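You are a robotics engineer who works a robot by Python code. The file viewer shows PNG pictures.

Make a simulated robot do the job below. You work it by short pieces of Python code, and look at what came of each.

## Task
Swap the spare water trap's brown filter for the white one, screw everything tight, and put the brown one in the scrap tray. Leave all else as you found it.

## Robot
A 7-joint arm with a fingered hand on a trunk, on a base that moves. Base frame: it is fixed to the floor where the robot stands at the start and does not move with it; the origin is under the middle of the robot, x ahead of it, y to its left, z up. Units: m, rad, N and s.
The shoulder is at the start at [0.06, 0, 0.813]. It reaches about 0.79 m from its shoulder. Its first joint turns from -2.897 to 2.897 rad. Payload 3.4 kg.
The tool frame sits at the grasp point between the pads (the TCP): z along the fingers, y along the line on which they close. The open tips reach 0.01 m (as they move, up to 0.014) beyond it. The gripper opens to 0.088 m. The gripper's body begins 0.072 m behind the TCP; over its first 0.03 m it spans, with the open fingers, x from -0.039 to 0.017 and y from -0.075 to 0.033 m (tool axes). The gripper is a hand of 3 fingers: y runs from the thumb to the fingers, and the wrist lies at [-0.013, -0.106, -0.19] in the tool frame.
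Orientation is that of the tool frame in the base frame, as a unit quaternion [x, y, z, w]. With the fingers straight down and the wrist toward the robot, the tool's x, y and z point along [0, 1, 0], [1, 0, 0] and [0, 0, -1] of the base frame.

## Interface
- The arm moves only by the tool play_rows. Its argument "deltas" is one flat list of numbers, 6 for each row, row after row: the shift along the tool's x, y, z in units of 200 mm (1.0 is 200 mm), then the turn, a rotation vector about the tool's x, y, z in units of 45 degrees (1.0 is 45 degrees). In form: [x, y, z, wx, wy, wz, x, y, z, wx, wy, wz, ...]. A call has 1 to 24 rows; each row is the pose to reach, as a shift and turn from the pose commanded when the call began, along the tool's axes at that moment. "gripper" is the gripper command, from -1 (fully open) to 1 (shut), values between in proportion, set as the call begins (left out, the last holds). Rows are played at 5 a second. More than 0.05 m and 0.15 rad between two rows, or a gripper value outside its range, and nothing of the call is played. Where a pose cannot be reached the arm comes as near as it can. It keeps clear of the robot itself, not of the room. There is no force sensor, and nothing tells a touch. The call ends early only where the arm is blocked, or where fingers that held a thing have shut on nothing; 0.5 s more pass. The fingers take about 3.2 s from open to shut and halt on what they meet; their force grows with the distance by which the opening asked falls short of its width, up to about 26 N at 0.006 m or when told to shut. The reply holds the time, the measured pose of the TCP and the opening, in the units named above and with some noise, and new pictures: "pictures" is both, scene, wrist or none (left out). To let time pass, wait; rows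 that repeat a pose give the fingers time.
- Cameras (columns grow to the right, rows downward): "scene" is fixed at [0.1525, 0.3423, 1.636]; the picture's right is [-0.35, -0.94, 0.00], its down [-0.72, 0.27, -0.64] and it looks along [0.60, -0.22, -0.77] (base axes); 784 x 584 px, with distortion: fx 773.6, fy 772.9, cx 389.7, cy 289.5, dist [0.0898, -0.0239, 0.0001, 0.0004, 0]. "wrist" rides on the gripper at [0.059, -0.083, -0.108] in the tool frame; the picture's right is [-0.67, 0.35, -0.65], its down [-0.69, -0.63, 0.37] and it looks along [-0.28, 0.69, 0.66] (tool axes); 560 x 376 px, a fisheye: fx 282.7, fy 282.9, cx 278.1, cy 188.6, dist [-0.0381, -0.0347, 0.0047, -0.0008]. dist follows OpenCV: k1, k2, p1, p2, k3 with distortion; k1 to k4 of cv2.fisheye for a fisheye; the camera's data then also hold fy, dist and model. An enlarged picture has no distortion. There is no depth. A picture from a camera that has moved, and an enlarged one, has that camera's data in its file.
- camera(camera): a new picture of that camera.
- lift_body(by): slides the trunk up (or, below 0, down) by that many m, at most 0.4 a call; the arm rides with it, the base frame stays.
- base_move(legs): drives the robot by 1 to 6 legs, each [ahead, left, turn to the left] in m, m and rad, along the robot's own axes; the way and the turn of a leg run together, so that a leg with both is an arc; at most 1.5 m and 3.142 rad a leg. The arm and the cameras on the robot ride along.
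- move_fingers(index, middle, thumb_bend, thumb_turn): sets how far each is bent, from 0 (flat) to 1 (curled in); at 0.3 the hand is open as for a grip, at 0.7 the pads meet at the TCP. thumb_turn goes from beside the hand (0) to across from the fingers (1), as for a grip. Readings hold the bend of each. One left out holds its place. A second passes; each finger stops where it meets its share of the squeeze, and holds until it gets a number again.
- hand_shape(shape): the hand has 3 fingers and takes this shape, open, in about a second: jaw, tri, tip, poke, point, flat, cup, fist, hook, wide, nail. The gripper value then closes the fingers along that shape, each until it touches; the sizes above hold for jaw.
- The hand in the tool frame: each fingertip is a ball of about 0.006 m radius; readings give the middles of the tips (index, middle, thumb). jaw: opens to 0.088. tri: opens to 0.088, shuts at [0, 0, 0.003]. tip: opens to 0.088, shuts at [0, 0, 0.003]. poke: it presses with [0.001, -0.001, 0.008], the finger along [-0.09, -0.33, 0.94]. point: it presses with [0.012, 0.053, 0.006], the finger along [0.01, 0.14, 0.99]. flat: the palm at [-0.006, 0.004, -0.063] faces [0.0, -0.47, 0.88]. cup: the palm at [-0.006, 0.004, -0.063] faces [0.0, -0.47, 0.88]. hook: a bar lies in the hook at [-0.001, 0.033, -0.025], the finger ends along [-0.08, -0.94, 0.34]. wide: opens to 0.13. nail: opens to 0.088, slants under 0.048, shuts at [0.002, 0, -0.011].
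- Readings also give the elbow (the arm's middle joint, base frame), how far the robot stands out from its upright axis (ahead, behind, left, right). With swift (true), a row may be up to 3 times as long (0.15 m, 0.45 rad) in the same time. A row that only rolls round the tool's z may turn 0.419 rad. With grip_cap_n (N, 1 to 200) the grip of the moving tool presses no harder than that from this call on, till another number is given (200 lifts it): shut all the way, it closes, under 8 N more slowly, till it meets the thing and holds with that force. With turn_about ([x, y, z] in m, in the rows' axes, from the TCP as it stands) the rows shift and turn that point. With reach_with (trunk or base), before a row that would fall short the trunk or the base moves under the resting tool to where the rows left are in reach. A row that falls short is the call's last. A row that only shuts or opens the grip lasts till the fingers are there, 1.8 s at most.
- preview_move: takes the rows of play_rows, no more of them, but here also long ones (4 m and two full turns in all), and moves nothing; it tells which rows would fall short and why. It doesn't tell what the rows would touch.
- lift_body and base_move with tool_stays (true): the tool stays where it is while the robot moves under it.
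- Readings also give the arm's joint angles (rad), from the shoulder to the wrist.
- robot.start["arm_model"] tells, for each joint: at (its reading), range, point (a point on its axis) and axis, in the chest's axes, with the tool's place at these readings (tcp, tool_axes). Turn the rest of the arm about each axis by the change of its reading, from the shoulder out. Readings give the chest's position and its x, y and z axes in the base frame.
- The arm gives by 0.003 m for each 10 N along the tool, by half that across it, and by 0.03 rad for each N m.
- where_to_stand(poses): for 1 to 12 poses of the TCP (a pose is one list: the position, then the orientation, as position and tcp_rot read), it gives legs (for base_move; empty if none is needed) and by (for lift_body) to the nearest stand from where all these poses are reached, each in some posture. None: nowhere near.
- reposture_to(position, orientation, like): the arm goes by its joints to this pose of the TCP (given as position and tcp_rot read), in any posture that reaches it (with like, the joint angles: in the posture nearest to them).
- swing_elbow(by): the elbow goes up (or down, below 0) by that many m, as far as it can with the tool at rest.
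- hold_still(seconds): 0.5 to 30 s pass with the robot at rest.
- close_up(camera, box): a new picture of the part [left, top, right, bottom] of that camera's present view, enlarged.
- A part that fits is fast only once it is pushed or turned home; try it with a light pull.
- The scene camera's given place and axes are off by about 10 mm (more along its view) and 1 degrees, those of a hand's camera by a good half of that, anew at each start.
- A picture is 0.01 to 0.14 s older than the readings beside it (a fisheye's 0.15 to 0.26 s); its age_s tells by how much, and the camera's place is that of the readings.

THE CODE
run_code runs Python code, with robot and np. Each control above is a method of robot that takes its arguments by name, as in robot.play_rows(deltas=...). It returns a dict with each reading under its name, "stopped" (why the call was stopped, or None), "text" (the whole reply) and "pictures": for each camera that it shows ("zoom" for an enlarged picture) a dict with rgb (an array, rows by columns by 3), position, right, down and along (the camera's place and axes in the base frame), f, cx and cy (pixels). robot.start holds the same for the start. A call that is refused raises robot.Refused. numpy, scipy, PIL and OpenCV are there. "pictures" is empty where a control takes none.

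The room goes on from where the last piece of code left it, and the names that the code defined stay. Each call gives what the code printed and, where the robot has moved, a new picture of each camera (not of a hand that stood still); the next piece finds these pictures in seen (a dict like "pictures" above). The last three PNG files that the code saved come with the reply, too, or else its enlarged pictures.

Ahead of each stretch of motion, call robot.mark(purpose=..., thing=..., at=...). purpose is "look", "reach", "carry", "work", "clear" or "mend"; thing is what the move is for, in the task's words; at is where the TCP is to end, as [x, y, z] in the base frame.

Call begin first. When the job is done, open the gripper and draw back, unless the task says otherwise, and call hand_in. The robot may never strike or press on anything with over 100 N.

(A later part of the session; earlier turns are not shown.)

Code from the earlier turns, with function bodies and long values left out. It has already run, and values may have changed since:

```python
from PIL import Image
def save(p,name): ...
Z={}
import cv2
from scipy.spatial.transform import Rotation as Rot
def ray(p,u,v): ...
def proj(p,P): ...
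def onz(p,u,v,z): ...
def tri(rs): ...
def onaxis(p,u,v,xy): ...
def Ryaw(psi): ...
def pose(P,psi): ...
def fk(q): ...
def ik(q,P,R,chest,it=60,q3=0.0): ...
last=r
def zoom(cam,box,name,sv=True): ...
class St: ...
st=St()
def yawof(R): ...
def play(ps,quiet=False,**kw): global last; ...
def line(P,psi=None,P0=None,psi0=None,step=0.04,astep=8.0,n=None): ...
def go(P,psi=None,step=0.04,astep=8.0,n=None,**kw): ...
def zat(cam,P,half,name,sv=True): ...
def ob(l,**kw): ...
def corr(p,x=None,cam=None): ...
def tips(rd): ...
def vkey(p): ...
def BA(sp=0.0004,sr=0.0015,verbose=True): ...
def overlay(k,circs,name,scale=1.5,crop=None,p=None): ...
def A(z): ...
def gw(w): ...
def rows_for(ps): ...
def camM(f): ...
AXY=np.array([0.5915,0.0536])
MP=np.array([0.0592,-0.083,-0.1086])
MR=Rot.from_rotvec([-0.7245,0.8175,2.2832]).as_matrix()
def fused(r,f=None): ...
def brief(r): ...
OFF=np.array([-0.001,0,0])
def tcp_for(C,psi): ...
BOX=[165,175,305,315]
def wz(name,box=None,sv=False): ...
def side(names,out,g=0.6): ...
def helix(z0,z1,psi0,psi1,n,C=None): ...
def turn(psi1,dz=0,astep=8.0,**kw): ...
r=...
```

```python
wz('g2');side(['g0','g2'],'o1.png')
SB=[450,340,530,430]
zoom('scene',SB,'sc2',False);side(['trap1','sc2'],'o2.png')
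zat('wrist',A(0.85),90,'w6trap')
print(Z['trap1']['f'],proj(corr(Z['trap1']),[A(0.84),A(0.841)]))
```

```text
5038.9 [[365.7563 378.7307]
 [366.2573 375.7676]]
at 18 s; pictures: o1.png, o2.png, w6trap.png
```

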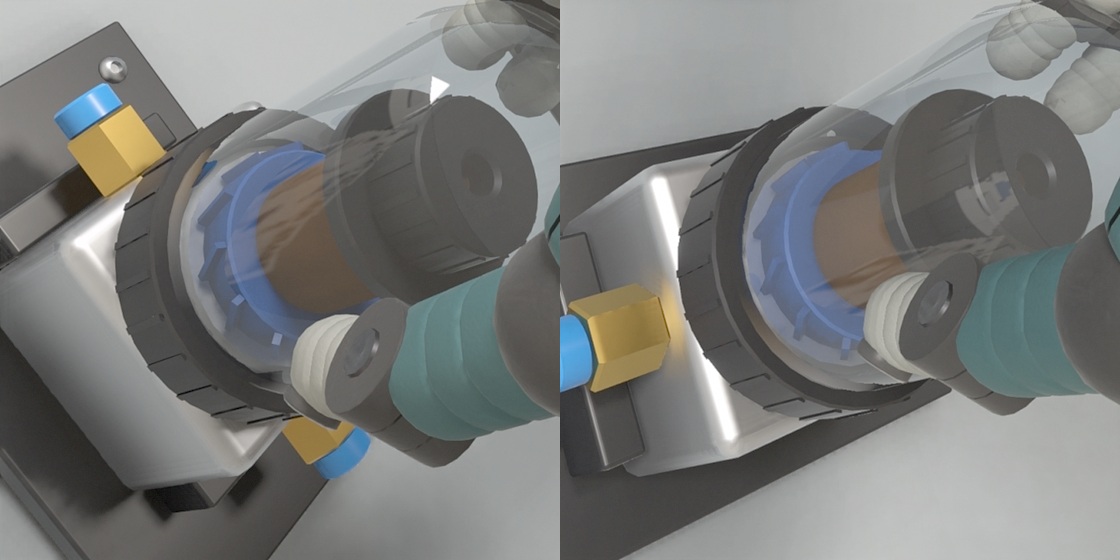

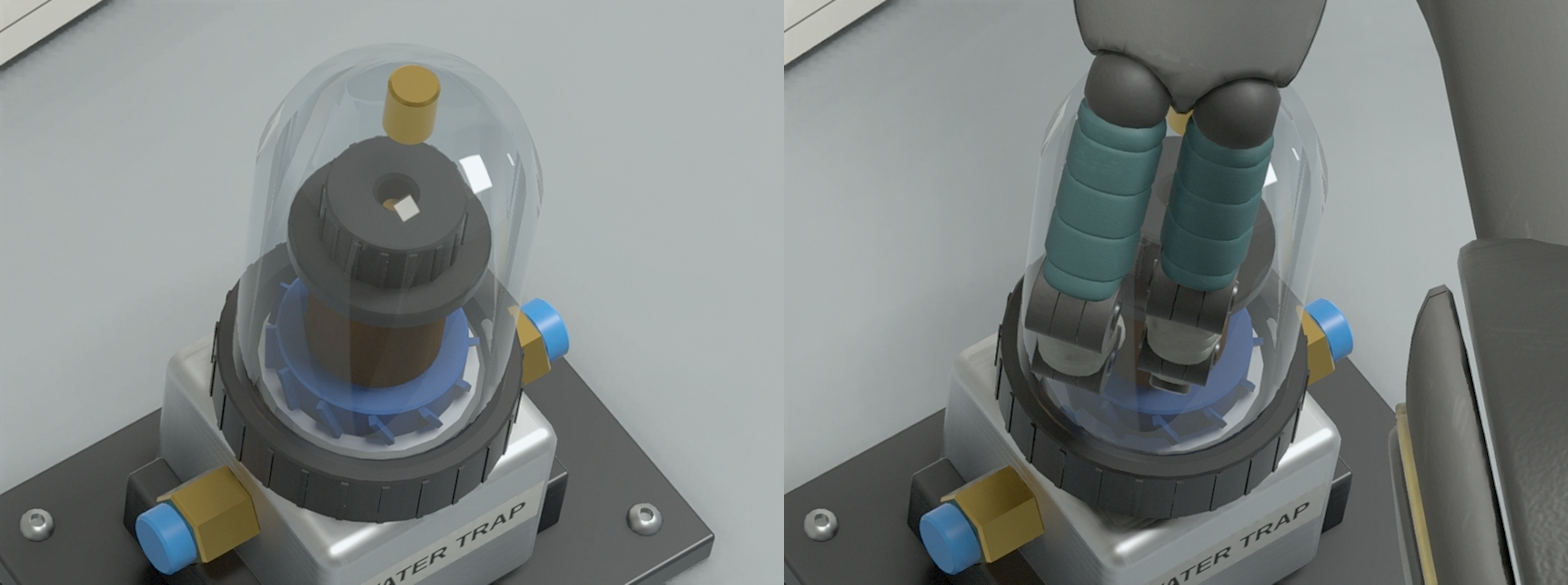

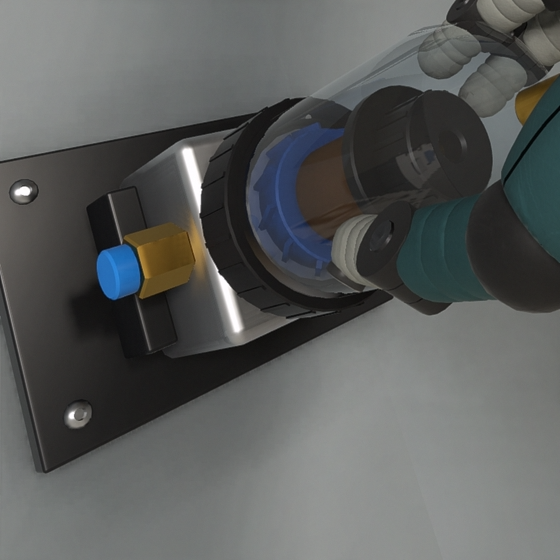

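```python
from scipy import ndimage as ndi
def gray(p): return np.asarray(p['rgb']).astype(float).mean(2)
def collar_edge(p,y0=440,y1=545):
    g=gray(p);ys=[]
    for x in range(335,400,4):
        c=g[y0:y1,x:x+4].mean(1);d=ndi.gaussian_filter1d(c,1.2,order=1)
        thr=55
        i=np.where((c[:-1]<thr)&(c[1:]>=thr))[0]
        i=i[0] if len(i)==1 else i[np.argmax([ (c[max(0,j-25):j]<thr).sum() for j in i])]
        ys.append(y0+i+(thr-c[i])/(c[i+1]-c[i]))
    return np.array(ys)
e0=collar_edge(Z['trap1']);print(e0.round(1),(e0-collar_edge(Z['sc2'])).round(1))
robot.mark(purpose='work',thing="light pull on the water trap's bowl",at=list(A(0.897)))
r=go(st.P+[0,0,0.003],n=1,pictures='wrist')
zoom('scene',SB,'sc3',False);print((e0-collar_edge(Z['sc3'])).round(1));side(['sc2','sc3'],'o2.png')
```

```text
[519.9 520.3 520.  520.7 521.4 521.6 521.7 522.  522.2 522.2 522.8 522.9
 521.6 521.2 521.  520.7 520.5] [-14.  -13.3 -12.9 -11.4 -10.   -8.9  -7.8  -6.8  -6.1  -5.5  -4.4  -3.4
  -3.9  -3.   -1.2   2.9   3.6]
t 18.7 pos [0.5905 0.0523 0.8936] err mm [-0.3 -0.6 -3.1] yaw 137.9 rot err deg [ 0.05  0.26 -0.12] w 0.0364 stopped None q [-0.03  0.66 -0.42  1.18  0.5   1.96 -2.75] tips [[6.8, 26.8, 2.9], [-9.0, 27.5, 3.0], [0.9, -26.9, 3.1]]
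[-13.8 -13.3 -12.9 -11.4 -10.1  -8.9  -7.8  -6.8  -6.1  -5.7  -4.5  -3.6
  -4.   -3.1  -1.3   2.8   3.7]
at 19 s; pictures: scene, wrist, o2.png
```

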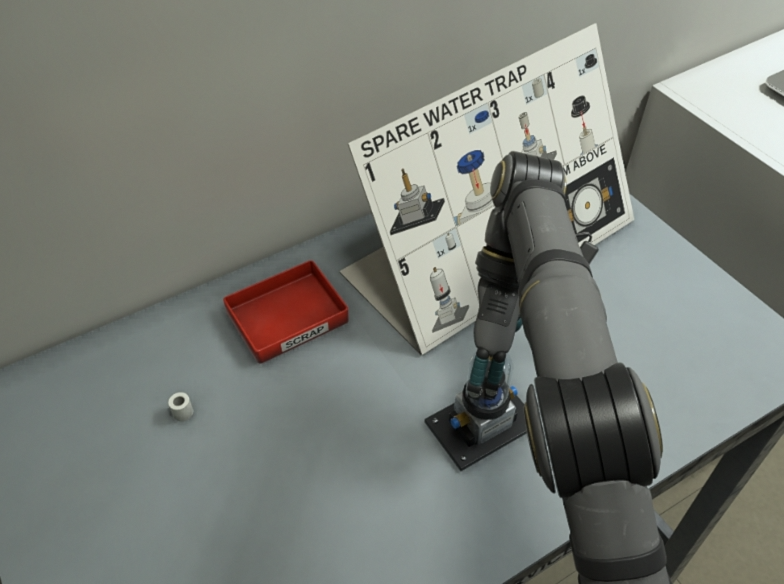

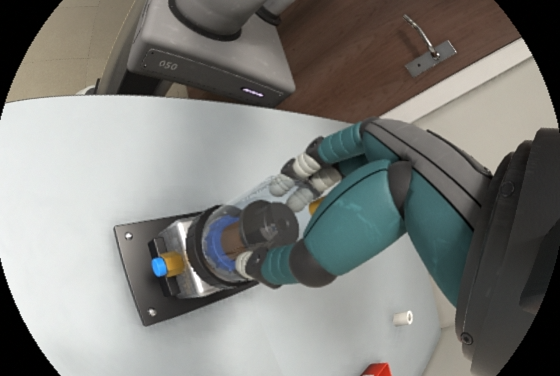

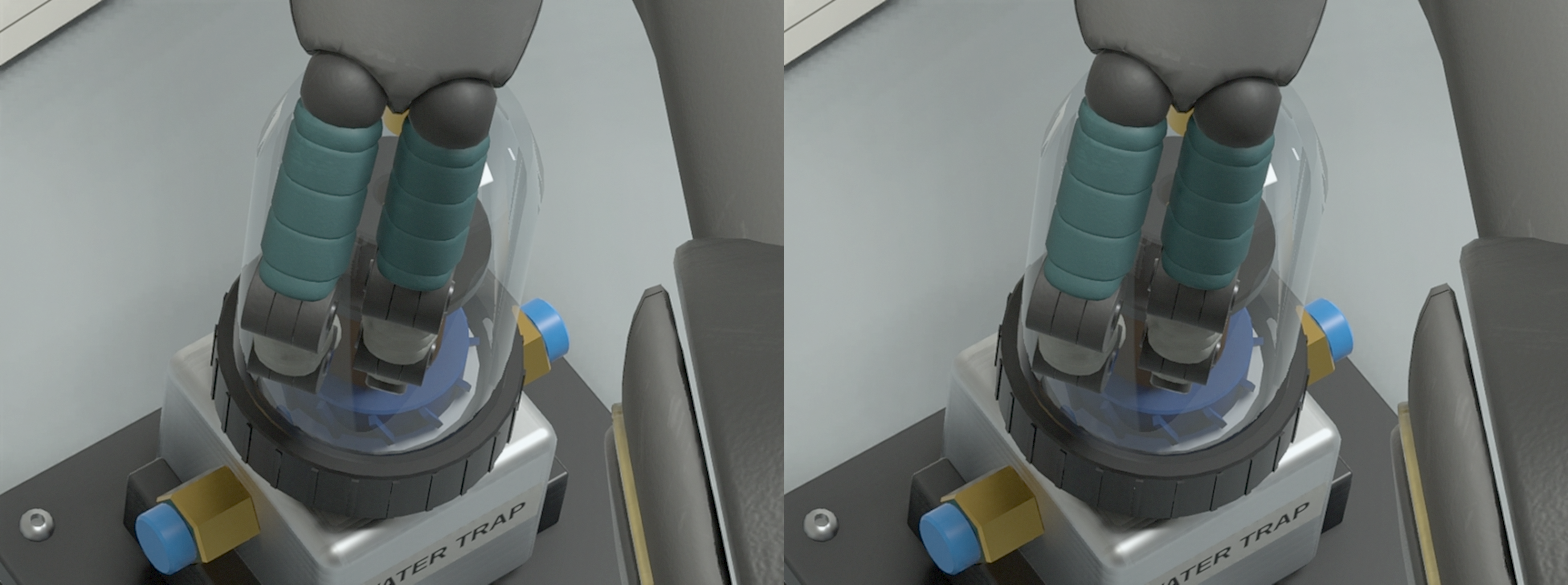

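```python
def crops(names,box,out,s=4,g=0.5):
    ims=[cv2.resize((255*(np.asarray(Z[n]['rgb'])[box[1]:box[3],box[0]:box[2]]/255.)**g).astype(np.uint8),None,fx=s,fy=s,interpolation=cv2.INTER_CUBIC) for n in names]
    Image.fromarray(np.hstack(ims)).save(out)
crops(['trap1','sc2'],(330,430,530,540),'o1.png',3.5)
def rewind(psi1,z,w,astep=16,**kw):
    n=int(np.ceil(abs(psi1-st.psi)/astep))
    ps=[(st.P.copy(),st.R.copy())]+helix(st.P[2],z,st.psi,psi1,n)
    r=play(ps,gripper=gw(w),**kw)
    st.psi=psi1 if r['stopped'] is None else yawof(st.R)
    return r
robot.mark(purpose='reach',thing="water trap's bowl, new grip for the next stroke",at=list(A(0.894)))
r=play([(st.P.copy(),st.R.copy())],gripper=gw(0.068),pictures='wrist')
n=19
r=play(helix(st.P[2],0.894,st.psi,-158,n),pictures='wrist'); st.psi=-158 if r['stopped'] is None else yawof(st.R)
zat('wrist',A(0.85),90,'w7trap')
```

```text
t 20.2 pos [0.593  0.0525 0.8959] err mm [ 2.2 -0.3 -0.8] yaw 137.9 rot err deg [ 0.1   0.17 -0.13] w 0.0661 stopped None q [-0.03  0.67 -0.42  1.17  0.5   1.96 -2.74] tips [[5.2, 39.9, 2.9], [-9.0, 39.8, 3.6], [0.2, -41.4, 2.1]]
t 24.6 pos [0.593 0.053 0.893] err mm [ 1.2  0.3 -1. ] yaw -158.1 rot err deg [-0.07 -0.04 -0.09] w 0.0654 stopped None q [ 0.03  0.61  0.05  1.22 -0.26  1.92  2.77] tips [[5.2, 39.9, 2.9], [-9.0, 39.8, 3.6], [-0.1, -40.2, 2.2]]
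at 25 s; pictures: scene, wrist, o1.png, w7trap.png
```

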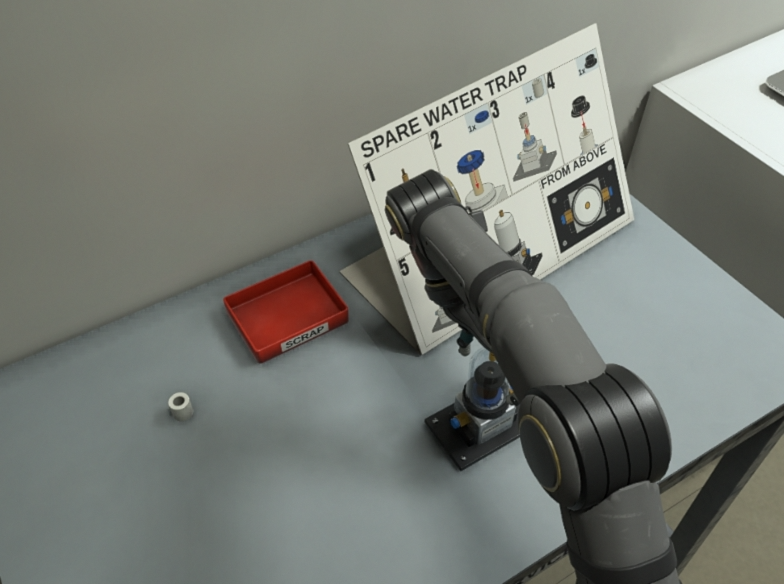

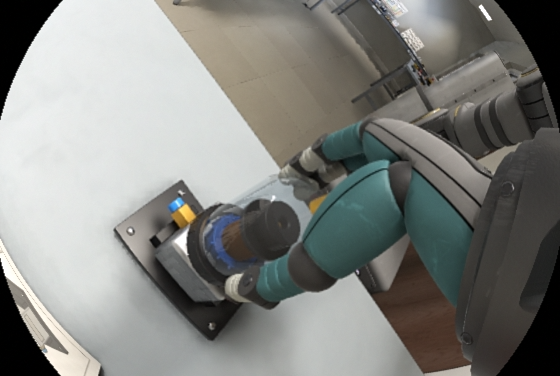

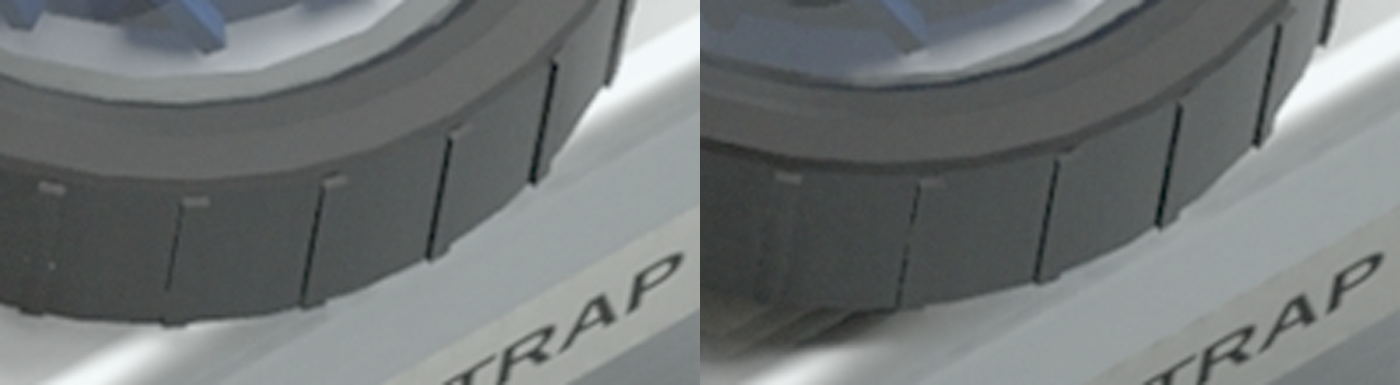

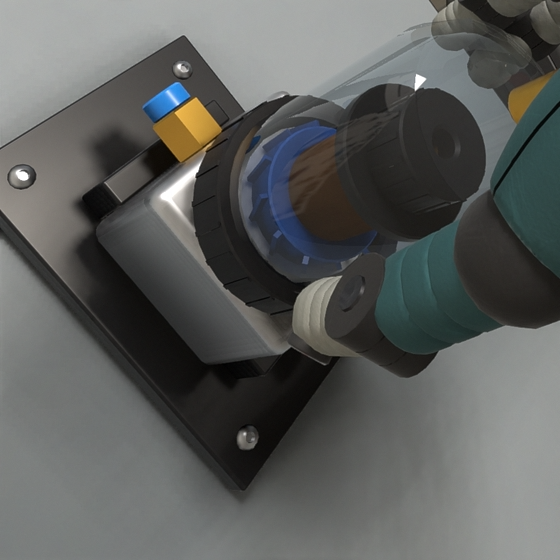

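```python
def fuse_pic(p):
    if p['cam']!='wrist' or 'joint angles' not in p.get('rd',{}) or p.get('fz'): return
    P,R=fused(p['rd'],p);p['fz']=True;p['tP']=P;p['tR']=R
    p['position']=P+R@MP;p['right'],p['down'],p['along']=(R@MR).T
for k in Z: fuse_pic(Z[k])
def ftips(p): return p['tP']+np.array(p['rd']['fingertips'])@p['tR'].T
t3=ftips(Z['w3f']);t2=ftips(Z['w2trap']);t4=ftips(Z['w4trap'])
KNOWN=[('w3f',(265,177),t3[0],0.0007),('w3f',(365,288),t3[1],0.0007),('w3t',(307,120),t3[2],0.001),('s2',(501,197),t2[1],0.001),('s3',(197,357),t3[2],0.001),('s4',(231,266),t4[2],0.001)]
ob('nut',w6trap=(453,145),w7trap=(446,141));ob('sC',w6trap=(24,191),w7trap=(184,69));ob('sD',w6trap=(79,413),w7trap=(22,175));ob('sA',w7trap=(248,437));ob('cD',w6trap=(48,472));ob('cA',w7trap=(246,490));ob('cC',w7trap=(186,35))
LM=BA(0.0003,0.001,verbose=False)
```

```text
rms 0.7345612805795133 {'wrist': array([-0.0001,  0.0074, -0.0042, -0.0018,  0.0019, -0.0029]), 'scene': array([ 0.0062,  0.001 ,  0.0089,  0.012 , -0.0022,  0.0017])} [0.0005 0.0004 0.0007 0.0015 0.0014 0.0016 0.0022 0.0022 0.0018 0.0025
 0.0026 0.0023]
cB [0.5411 0.1041 0.7888] [0.0003 0.0003 0.0008]
drain [0.5912 0.0533 0.932 ] [0.0003 0.0003 0.0006]
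nut [0.5913 0.0532 0.8999] [0.0003 0.0003 0.0006]
wf [0.7392 0.4    0.808 ] [0.0018 0.0007 0.0017]
[[-0.2553 -0.0293  0.094   0.1397 -1.5373  0.7883]
 [ 0.4819 -0.0695  0.1222 -0.0252  2.629   0.6815]
 [-0.1765  0.054   0.0412 -0.1337 -0.0683  0.6489]
 [-0.28    0.3238 -0.2514 -1.1077 -0.5928 -1.0344]
 [ 0.3222  0.2195  0.004   0.0442  0.3097 -0.7047]
 [ 0.1703 -0.2469 -0.1099  0.1378  0.2476  0.3144]
 [-0.3028 -0.0004  0.0079  0.5218 -1.0484 -0.7668]]
big ('cB', 'w4trap', (367, 326)) [ 0.511  -2.4537]
big ('sC', 'w7trap', (184, 69)) [-2.066  -0.8357]
at 25 s; pictures: none, as the robot has not moved
```

```python
AXY=np.array([0.5912,0.0532])
st.P=st.P+np.array([0.0012,0.0,-0.0008])
robot.mark(purpose='work',thing="unscrew the water trap's bowl",at=list(A(0.897)))
r=go(tcp_for(A(0.8935),st.psi),n=1,gripper=1,pictures='wrist')
r=turn(138,0.0036,astep=12.4,pictures='both')
zoom('scene',SB,'sc4',False);crops(['trap1','sc4'],(330,430,530,540),'o1.png',3.5)
wz('g3');side(['g2','g3'],'o2.png')
```

```text
t 25.6 pos [0.591  0.0515 0.8939] err mm [-0.6 -0.7  0.4] yaw -158.0 rot err deg [ 0.04 -0.02  0.02] w 0.0474 stopped None q [ 0.03  0.6   0.05  1.23 -0.26  1.92  2.76] tips [[5.5, 28.3, 3.2], [-8.8, 29.1, 3.2], [-0.4, -30.9, 3.7]]
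t 31.0 pos [0.5901 0.0528 0.8953] err mm [-0.5  0.3 -1.8] yaw 137.9 rot err deg [ 0.17 -0.13 -0.06] w 0.0354 stopped None q [ 0.03  0.64 -0.32  1.19  0.45  1.94 -2.72] tips [[7.0, 25.9, 2.7], [-8.9, 27.3, 5.1], [0.6, -27.6, 2.7]]
at 31 s; pictures: scene, wrist, o1.png, o2.png
```

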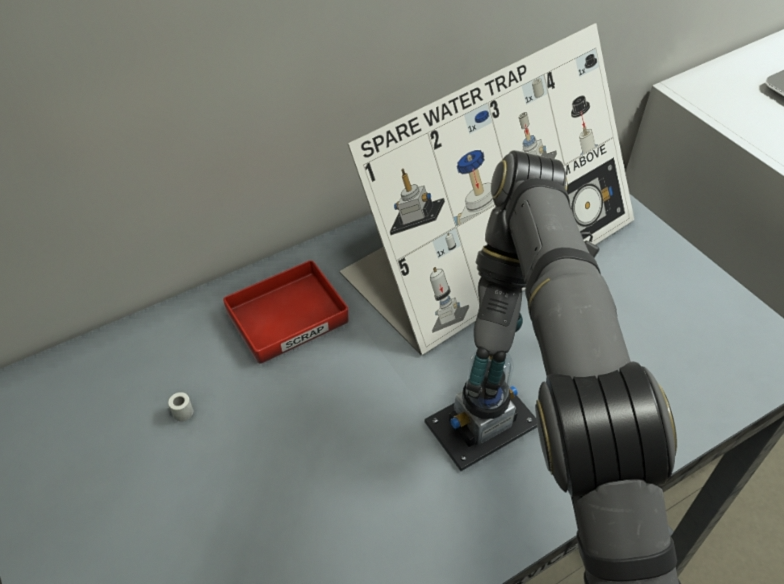

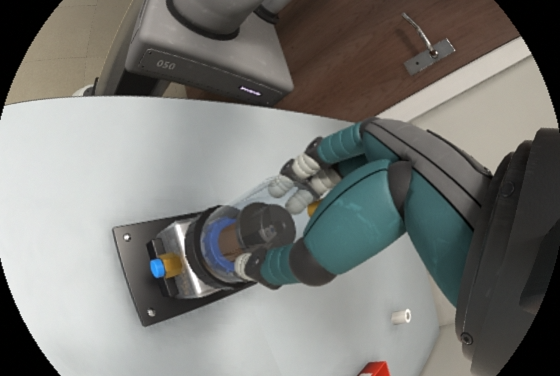

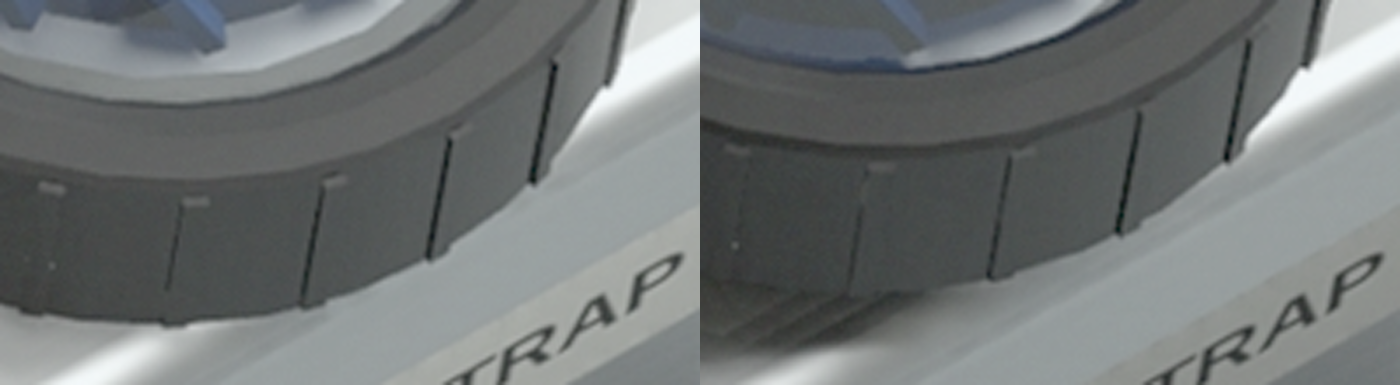

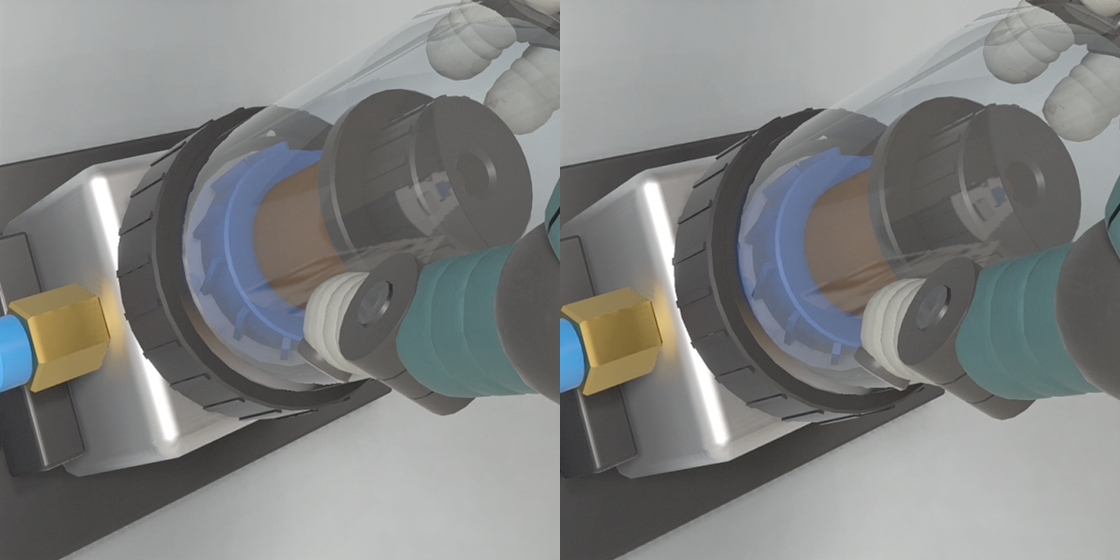

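```python
def regrip(psi1,z,w,**kw):
    r=play([(st.P.copy(),st.R.copy())],gripper=gw(w),pictures='wrist')
    n=int(np.ceil(abs(psi1-st.psi)/16))
    r=play(helix(st.P[2],z,st.psi,psi1,n),pictures='wrist'); st.psi=psi1 if r['stopped'] is None else yawof(st.R)
    assert r['stopped'] is None
def shut(**kw):
    return play([(st.P.copy(),st.R.copy())],gripper=1,pictures='wrist',**kw)
robot.mark(purpose='reach',thing="water trap's bowl, new grip for the next stroke",at=list(A(0.895)))
regrip(-158,0.895,0.068)
robot.mark(purpose='work',thing="unscrew the water trap's bowl",at=list(A(0.899)))
shut()
r=turn(138,0.004,astep=12.4,pictures='both')
zoom('scene',SB,'sc5',False);crops(['trap1','sc5'],(330,430,530,540),'o1.png',3.5)
wz('g4');side(['g3','g4'],'o2.png')
```

```text
t 33.3 pos [0.59   0.0517 0.8967] err mm [-0.5 -0.7 -0.4] yaw 137.8 rot err deg [ 0.01  0.01 -0.19] w 0.0665 stopped None q [ 0.03  0.64 -0.32  1.18  0.45  1.94 -2.72] tips [[5.1, 40.7, 2.3], [-8.9, 40.1, 3.4], [0.3, -40.7, 2.0]]
t 37.6 pos [0.5913 0.0524 0.8951] err mm [-0.3  0.2  0.1] yaw -158.0 rot err deg [ 0.15  0.32 -0.01] w 0.0665 stopped None q [ 0.06  0.61  0.09  1.22 -0.27  1.93  2.78] tips [[5.1, 40.7, 2.3], [-8.9, 40.1, 3.4], [0.3, -40.7, 2.0]]
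t 39.5 pos [0.5918 0.0526 0.8948] err mm [ 0.3  0.4 -0.2] yaw -157.9 rot err deg [0.15 0.24 0.14] w 0.038 stopped None q [ 0.06  0.61  0.09  1.22 -0.28  1.93  2.78] tips [[5.8, 26.9, 3.0], [-10.4, 27.3, 3.7], [1.4, -28.4, 3.4]]
t 44.9 pos [0.5903 0.0518 0.8998] err mm [-0.2 -0.7  0.8] yaw 138.1 rot err deg [ 0.09 -0.04  0.09] w 0.0364 stopped None q [ 0.05  0.64 -0.29  1.18  0.44  1.95 -2.71] tips [[5.9, 25.4, 2.6], [-8.5, 26.0, 3.1], [-0.4, -28.3, 2.5]]
at 45 s; pictures: scene, wrist, o1.png, o2.png
```

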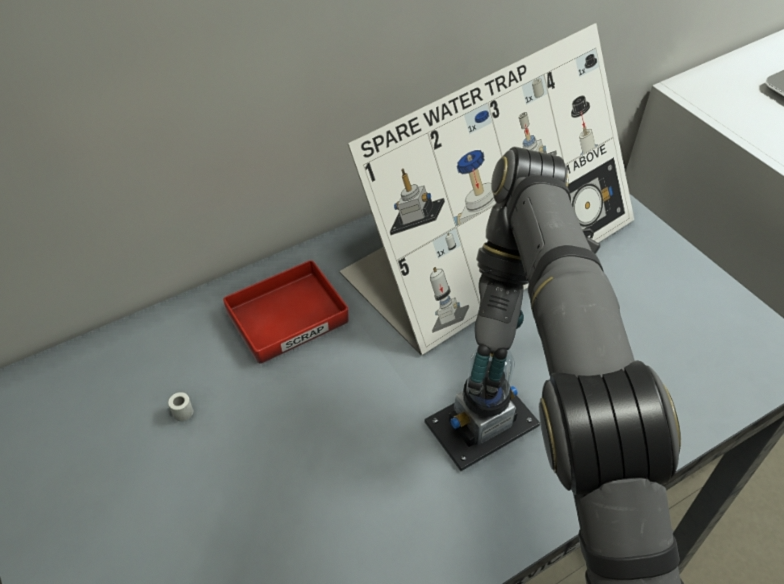

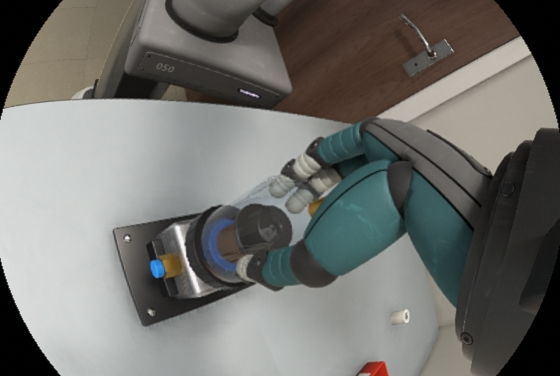

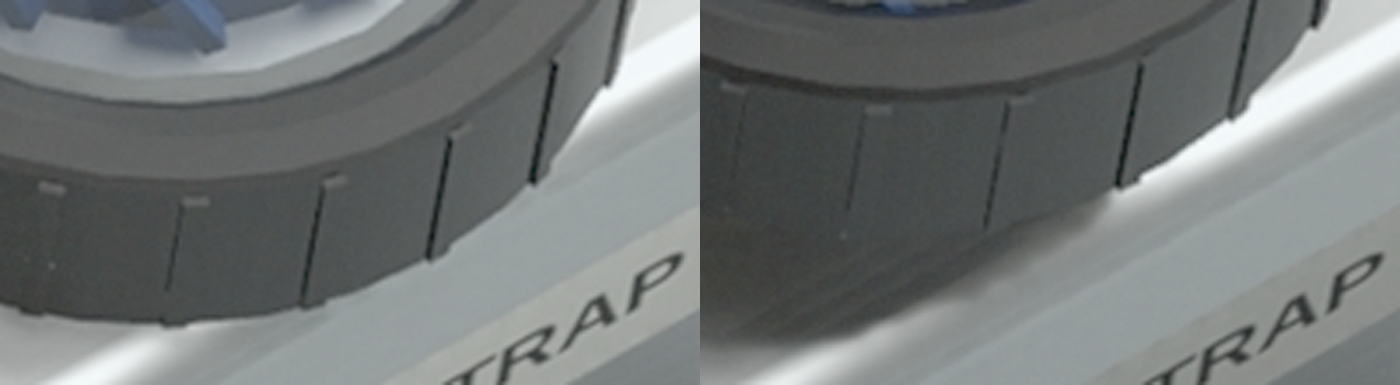

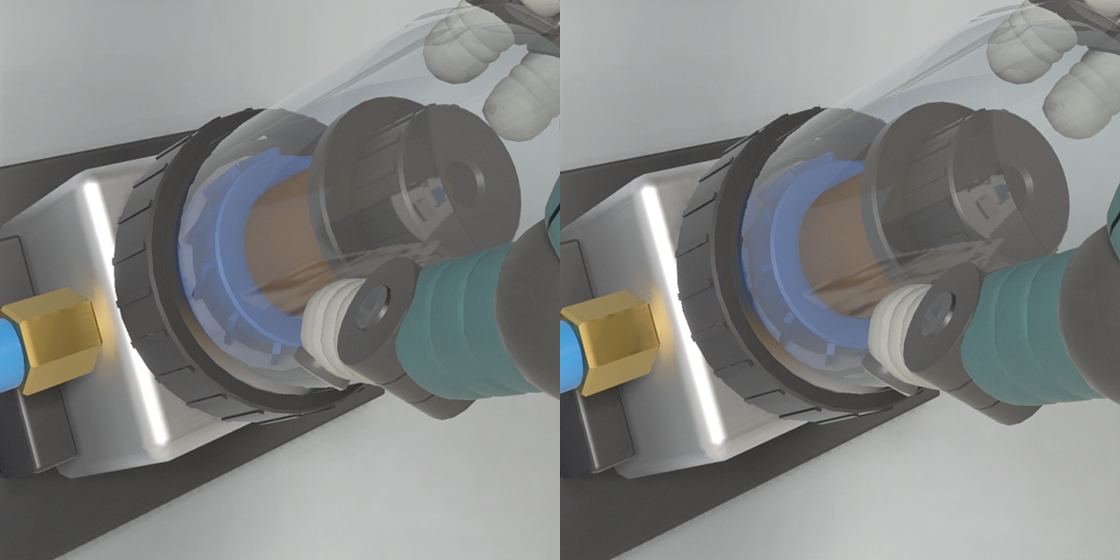

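```python
for k,uv,l in [('w2plate',(169,352),'cB'),('w2plate',(36,41),'cA'),('trap0',(292,569),'cB'),('w6trap',(38,473),'cD'),('w1trap',(38,281),'cB')]:
    print(k,onaxis(corr(Z[k]),*uv,LM[l])[0],LM[l])
robot.mark(purpose='carry',thing="water trap's bowl, set aside on the table",at=[0.60,-0.09,0.835])
ps=helix(0.899,0.911,138,138,2)+helix(0.911,0.975,138,90,7)
print(robot.preview_move(deltas=rows_for(ps))['text'])
r=play(ps,pictures='both');st.psi=90
wz('g5');side(['g4','g5'],'o2.png');zat('scene',A(0.9),60,'sc6')
```

```text
w2plate [0.5414 0.1043 0.7797] [0.5411 0.1041 0.7888]
w2plate [0.6197 0.12   0.7788] [0.6188 0.1195 0.7881]
trap0 [0.5409 0.1038 0.7818] [0.5411 0.1041 0.7888]
w6trap [0.6421 0.0031 0.7839] [0.6417 0.0032 0.7909]
w1trap [0.5409 0.104  0.7836] [0.5411 0.1041 0.7888]
every row is in reach
fingertips at the last pose, as now bent (base frame): [[0.584, 0.079, 0.972], [0.599, 0.08, 0.972], [0.59, 0.025, 0.972]]
t 47.2 pos [0.5897 0.0519 0.9753] err mm [-0.5 -1.3  0.3] yaw 90.1 rot err deg [0.04 0.11 0.15] w 0.036 stopped None q [ 0.08  0.36 -0.38  1.35  0.71  1.75 -2.01] tips [[5.7, 26.5, 3.7], [-8.5, 26.0, 3.1], [-0.4, -28.3, 2.5]]
at 47 s; pictures: scene, wrist, o2.png, sc6.png
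```

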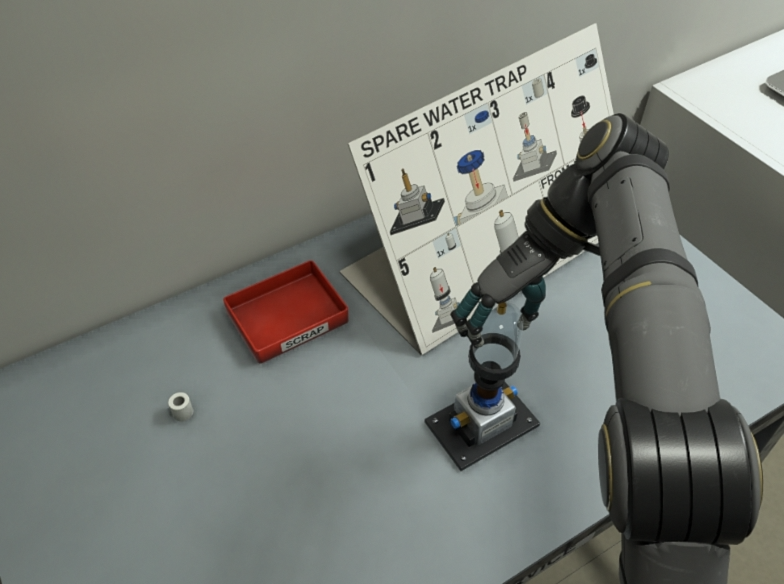

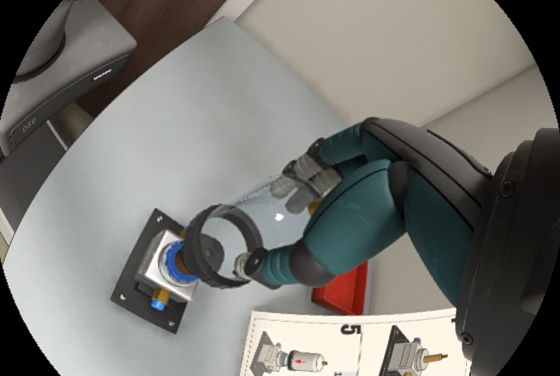

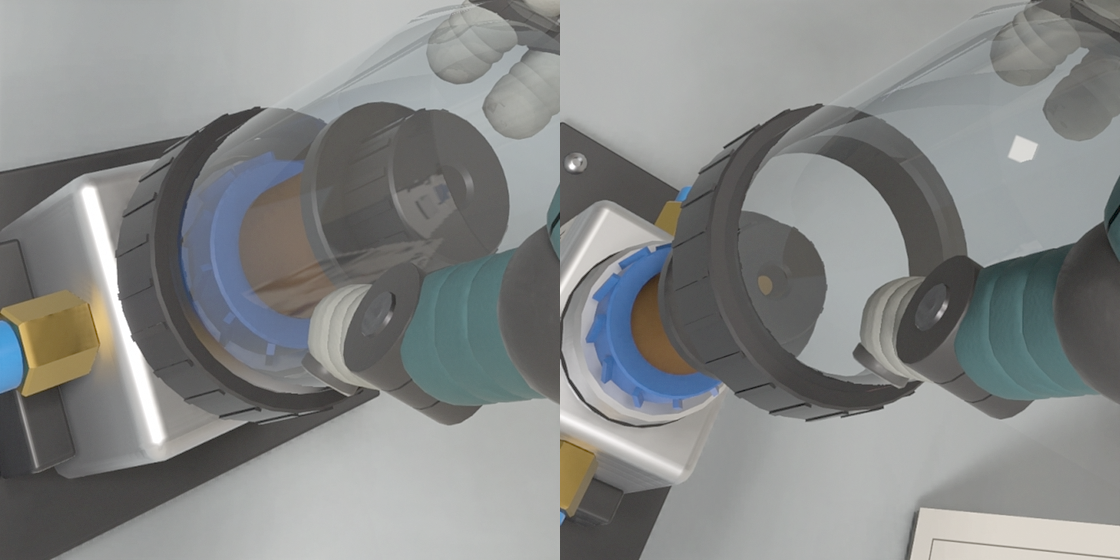

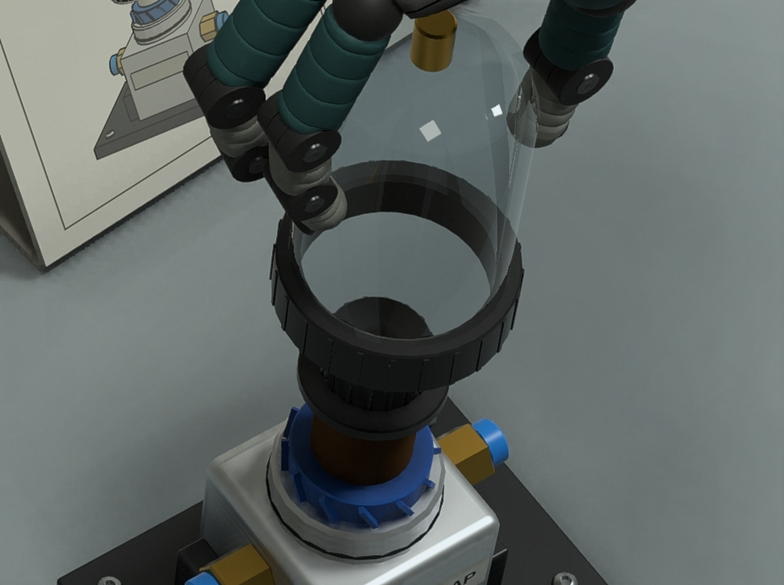

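```python
from scipy.interpolate import PchipInterpolator
def path(wps,step=0.035,astep=8.0):
    """smooth rows through waypoints [(P,psi),...] from the commanded pose"""
    X=np.array([np.r_[st.P,st.psi]]+[np.r_[P,a] for P,a in wps])
    d=np.maximum(np.linalg.norm(np.diff(X[:,:3],axis=0),axis=1)/step,np.abs(np.diff(X[:,3]))/astep)
    s=np.r_[0,np.cumsum(d)];f=PchipInterpolator(s,X)
    ss=np.linspace(0,s[-1],400);Y=f(ss)
    d=np.maximum(np.linalg.norm(np.diff(Y[:,:3],axis=0),axis=1)/step,np.abs(np.diff(Y[:,3]))/astep)
    c=np.r_[0,np.cumsum(d)];n=int(np.ceil(c[-1]-1e-6))
    Y=f(np.interp(np.linspace(0,c[-1],n+1)[1:],c,ss))
    return [(y[:3],Ryaw(y[3])) for y in Y]
def run(ps,psi,**kw):
    r=play(ps,**kw); st.psi=psi if r['stopped'] is None else yawof(st.R); return r
def vert(xy,zs,psi): return [(np.r_[xy[:2],z],Ryaw(psi)) for z in zs]
BXY=np.array([0.60,-0.09])
ps=path([([0.596,-0.02,0.968],75),([0.60,-0.082,0.91],62),([0.60,-0.09,0.855],60)],step=0.03)+vert(BXY,[0.843,0.837,0.8335],60)
r=run(ps,60,pictures='both')
wz('g6');side(['g5','g6'],'o2.png');zoom('scene',SB,'nut0');zat('scene',np.r_[BXY,0.81],50,'sc7')
```

```text
t 49.7 pos [ 0.5989 -0.0894  0.8365] err mm [-1.1  0.6  3. ] yaw 60.1 rot err deg [ 0.22 -0.08  0.13] w 0.0364 stopped None q [ 0.32  0.61 -0.5   1.48  0.92  1.42 -2.11] tips [[5.7, 26.5, 3.7], [-8.5, 26.0, 3.1], [-0.4, -28.3, 2.5]]
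at 50 s; pictures: scene, wrist, o2.png, nut0.png, sc7.png
```

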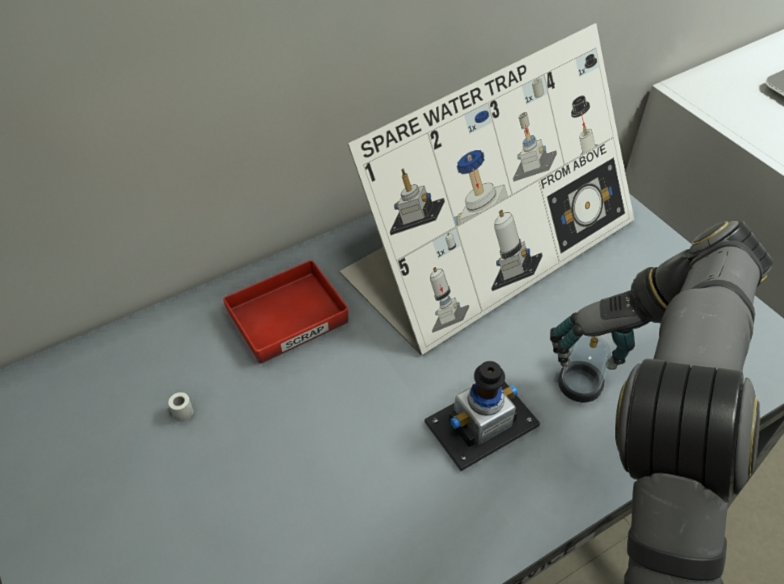

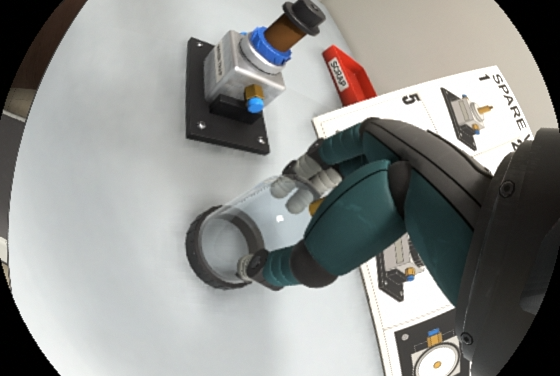

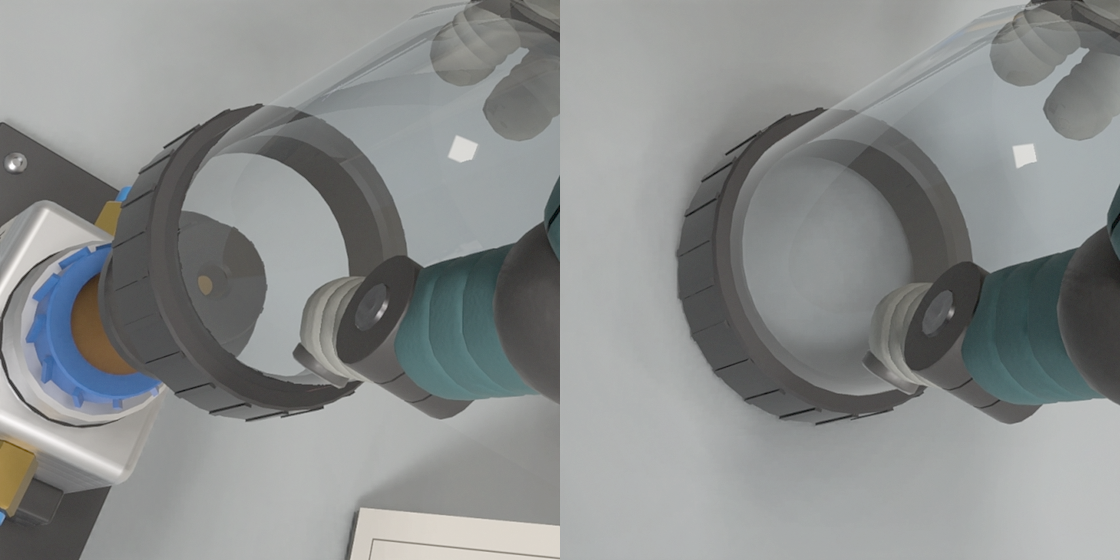

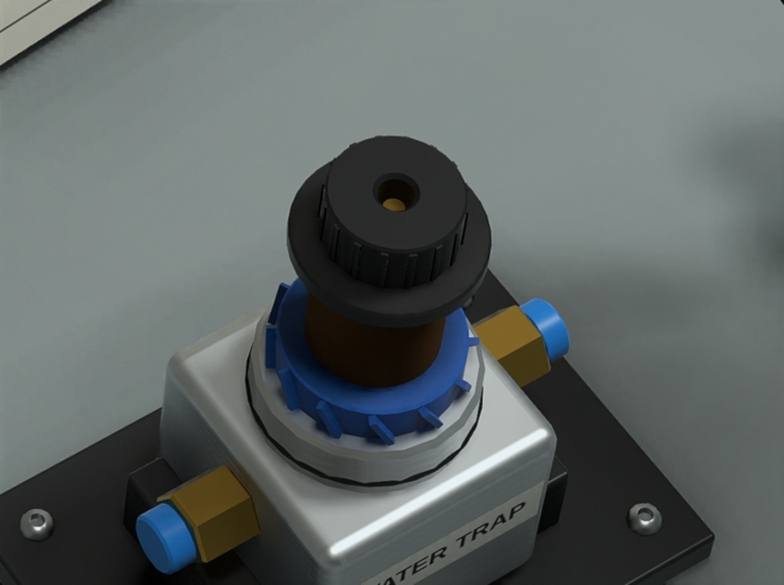

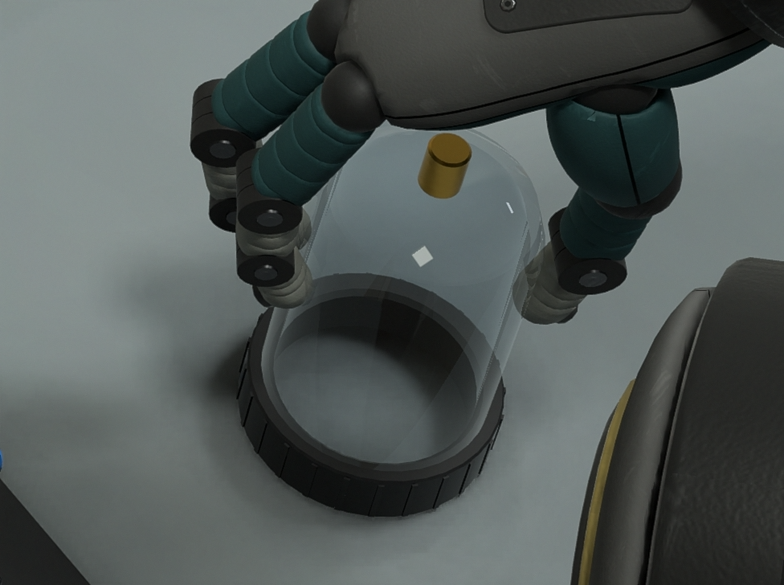

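```python
p=wz('w8side',[235,0,335,90],True);fuse_pic(p)
p=wz('w8plate',[170,20,300,165],True);fuse_pic(p)
cs=[(A(0.8999),0.0125),(A(0.888),0.018),(A(0.885),0.018),(A(0.857),0.012),(A(0.849),0.0215)]
overlay('w8side',cs,'o1.png',1.8)
```

```text
at 50 s; pictures: w8side.png, w8plate.png, o1.png
```

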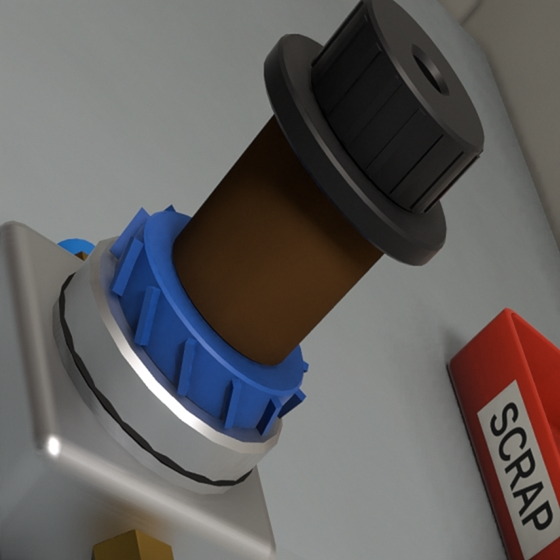

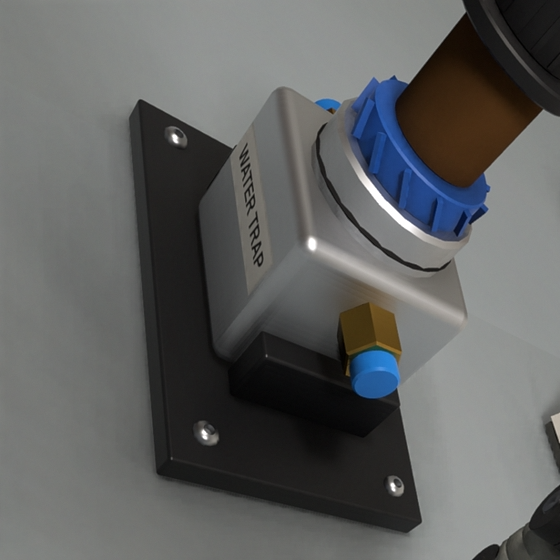

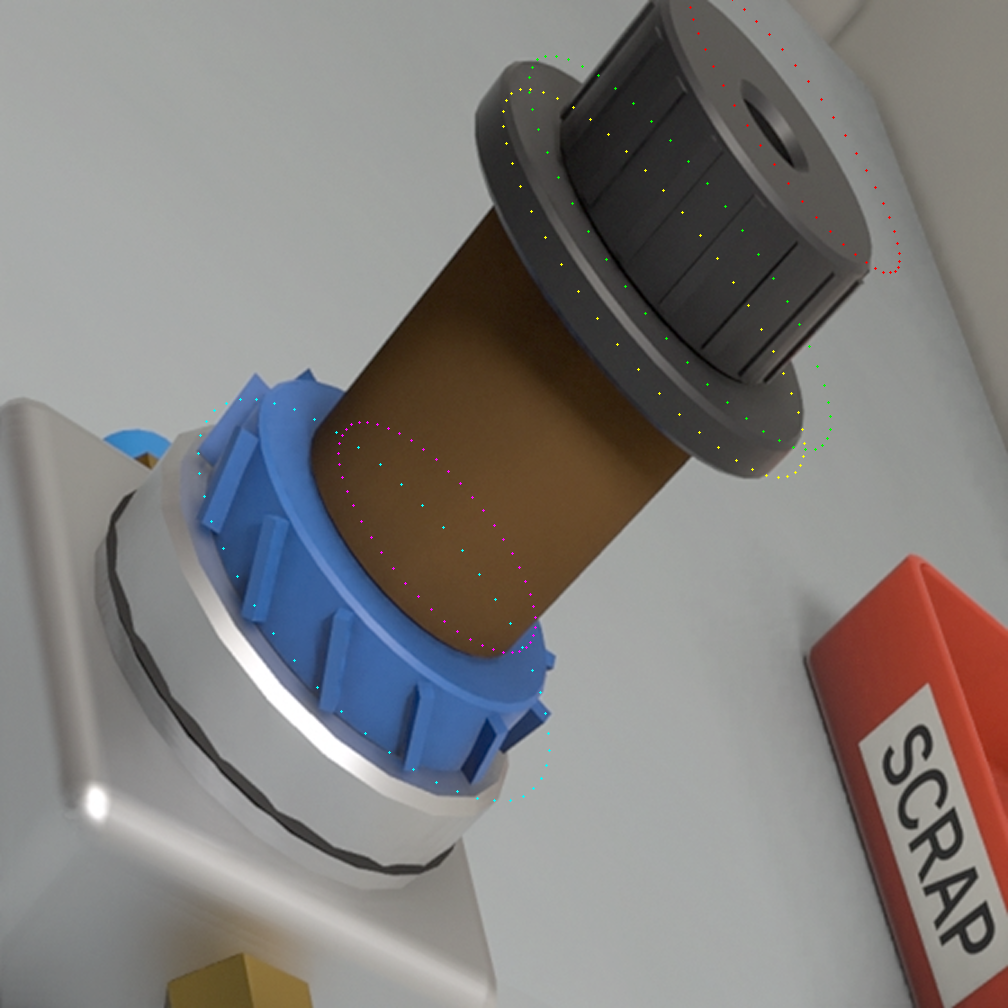

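```python
ob('nut',w8side=(429.5,69.5));ob('sB',w8plate=(177,136));ob('sC',w8plate=(207,432));ob('sD',w8plate=(396,485));ob('cB',w8plate=(140,99));ob('cC',w8plate=(168,459));ob('cD',w8plate=(421,521))
ob('L0',w8side=(516,380));ob('L3',w8side=(477,413))
LM=BA(0.0003,0.001,verbose=True)
for k,uv,P,s in KNOWN: print(k,uv,proj(corr(Z[k]),P))
AXY=LM['nut'][:2].copy();zn=LM['nut'][2]
cs=[(A(zn),0.0122),(A(zn-0.012),0.0128),(A(zn-0.012),0.0175),(A(zn-0.016),0.018),(A(zn-0.044),0.0125),(A(zn-0.052),0.021)]
overlay('w8side',cs,'o1.png',1.8);overlay('nut0',cs,'o2.png',2.4,(220,110,520,510))
```

```text
rms 0.7676302097710475 {'wrist': array([ 0.    ,  0.0071, -0.0038, -0.0034,  0.0022, -0.0005]), 'scene': array([ 0.0055,  0.0002,  0.0092,  0.0108, -0.0011,  0.0029])} [0.0004 0.0004 0.0005 0.0012 0.0012 0.0013 0.002  0.002  0.0014 0.0023
 0.0021 0.0016]
L0 [0.7807 0.259  0.8058] [0.0006 0.0006 0.0008]
L1 [0.7954 0.1899 0.8052] [0.0018 0.0008 0.0021]
L2 [0.7926 0.1907 0.7896] [0.0019 0.0008 0.0023]
L3 [0.7805 0.2588 0.7881] [0.0006 0.0006 0.0008]
cA [0.6186 0.1193 0.7877] [0.0003 0.0003 0.0007]
cB [0.5408 0.1041 0.7884] [0.0002 0.0003 0.0006]
cC [ 0.5635 -0.0123  0.7887] [0.0003 0.0003 0.0007]
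cD [0.641  0.0029 0.7894] [0.0003 0.0003 0.0007]
card [0.7117 0.085  0.7872] [0.0011 0.0008 0.0016]
drain [0.5908 0.0532 0.9317] [0.0002 0.0003 0.0006]
nut [0.5908 0.0532 0.8995] [0.0002 0.0002 0.0006]
sA [0.6112 0.1079 0.7899] [0.0003 0.0003 0.0006]
sB [0.5521 0.0966 0.7902] [0.0002 0.0003 0.0006]
sC [ 0.5713 -0.0015  0.7903] [0.0002 0.0003 0.0006]
sD [0.6298 0.01   0.7904] [0.0003 0.0003 0.0006]
wf [0.7386 0.3995 0.8086] [0.0014 0.0005 0.0015]
[[-0.2617 -0.1176  0.1235  0.6322 -1.6396  0.6375]
 [ 0.3695 -0.0145  0.0999 -0.2737  2.1653  0.5534]
 [ 0.5421 -0.0408 -0.0825  0.0944  1.4197  0.8273]
 [-0.4633 -0.1043 -0.0115  0.0332 -0.6432  0.9681]
 [-0.3401  0.5141 -0.2175 -1.7537 -0.7252 -1.4722]
 [ 0.3683  0.2908  0.0551 -0.0177  0.4607 -0.9395]
 [ 0.1384 -0.2582 -0.0952  0.1975  0.1557  0.2493]
 [-0.3389 -0.0236  0.0473  0.6373 -1.1371 -0.8488]]
big ('cB', 'w4trap', (367, 326)) [ 0.402  -2.5948]
big ('cC', 'w7trap', (186, 35)) [-2.1793  0.0395]
w3f (265, 177) [[265.5123 175.0523]]
w3f (365, 288) [[363.0661 285.1977]]
w3t (307, 120) [[308.198  101.2331]]
s2 (501, 197) [[495.7032 198.4397]]
s3 (197, 357) [[199.8123 356.1838]]
s4 (231, 266) [[229.3888 267.4999]]
at 50 s; pictures: o1.png, o2.png
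```

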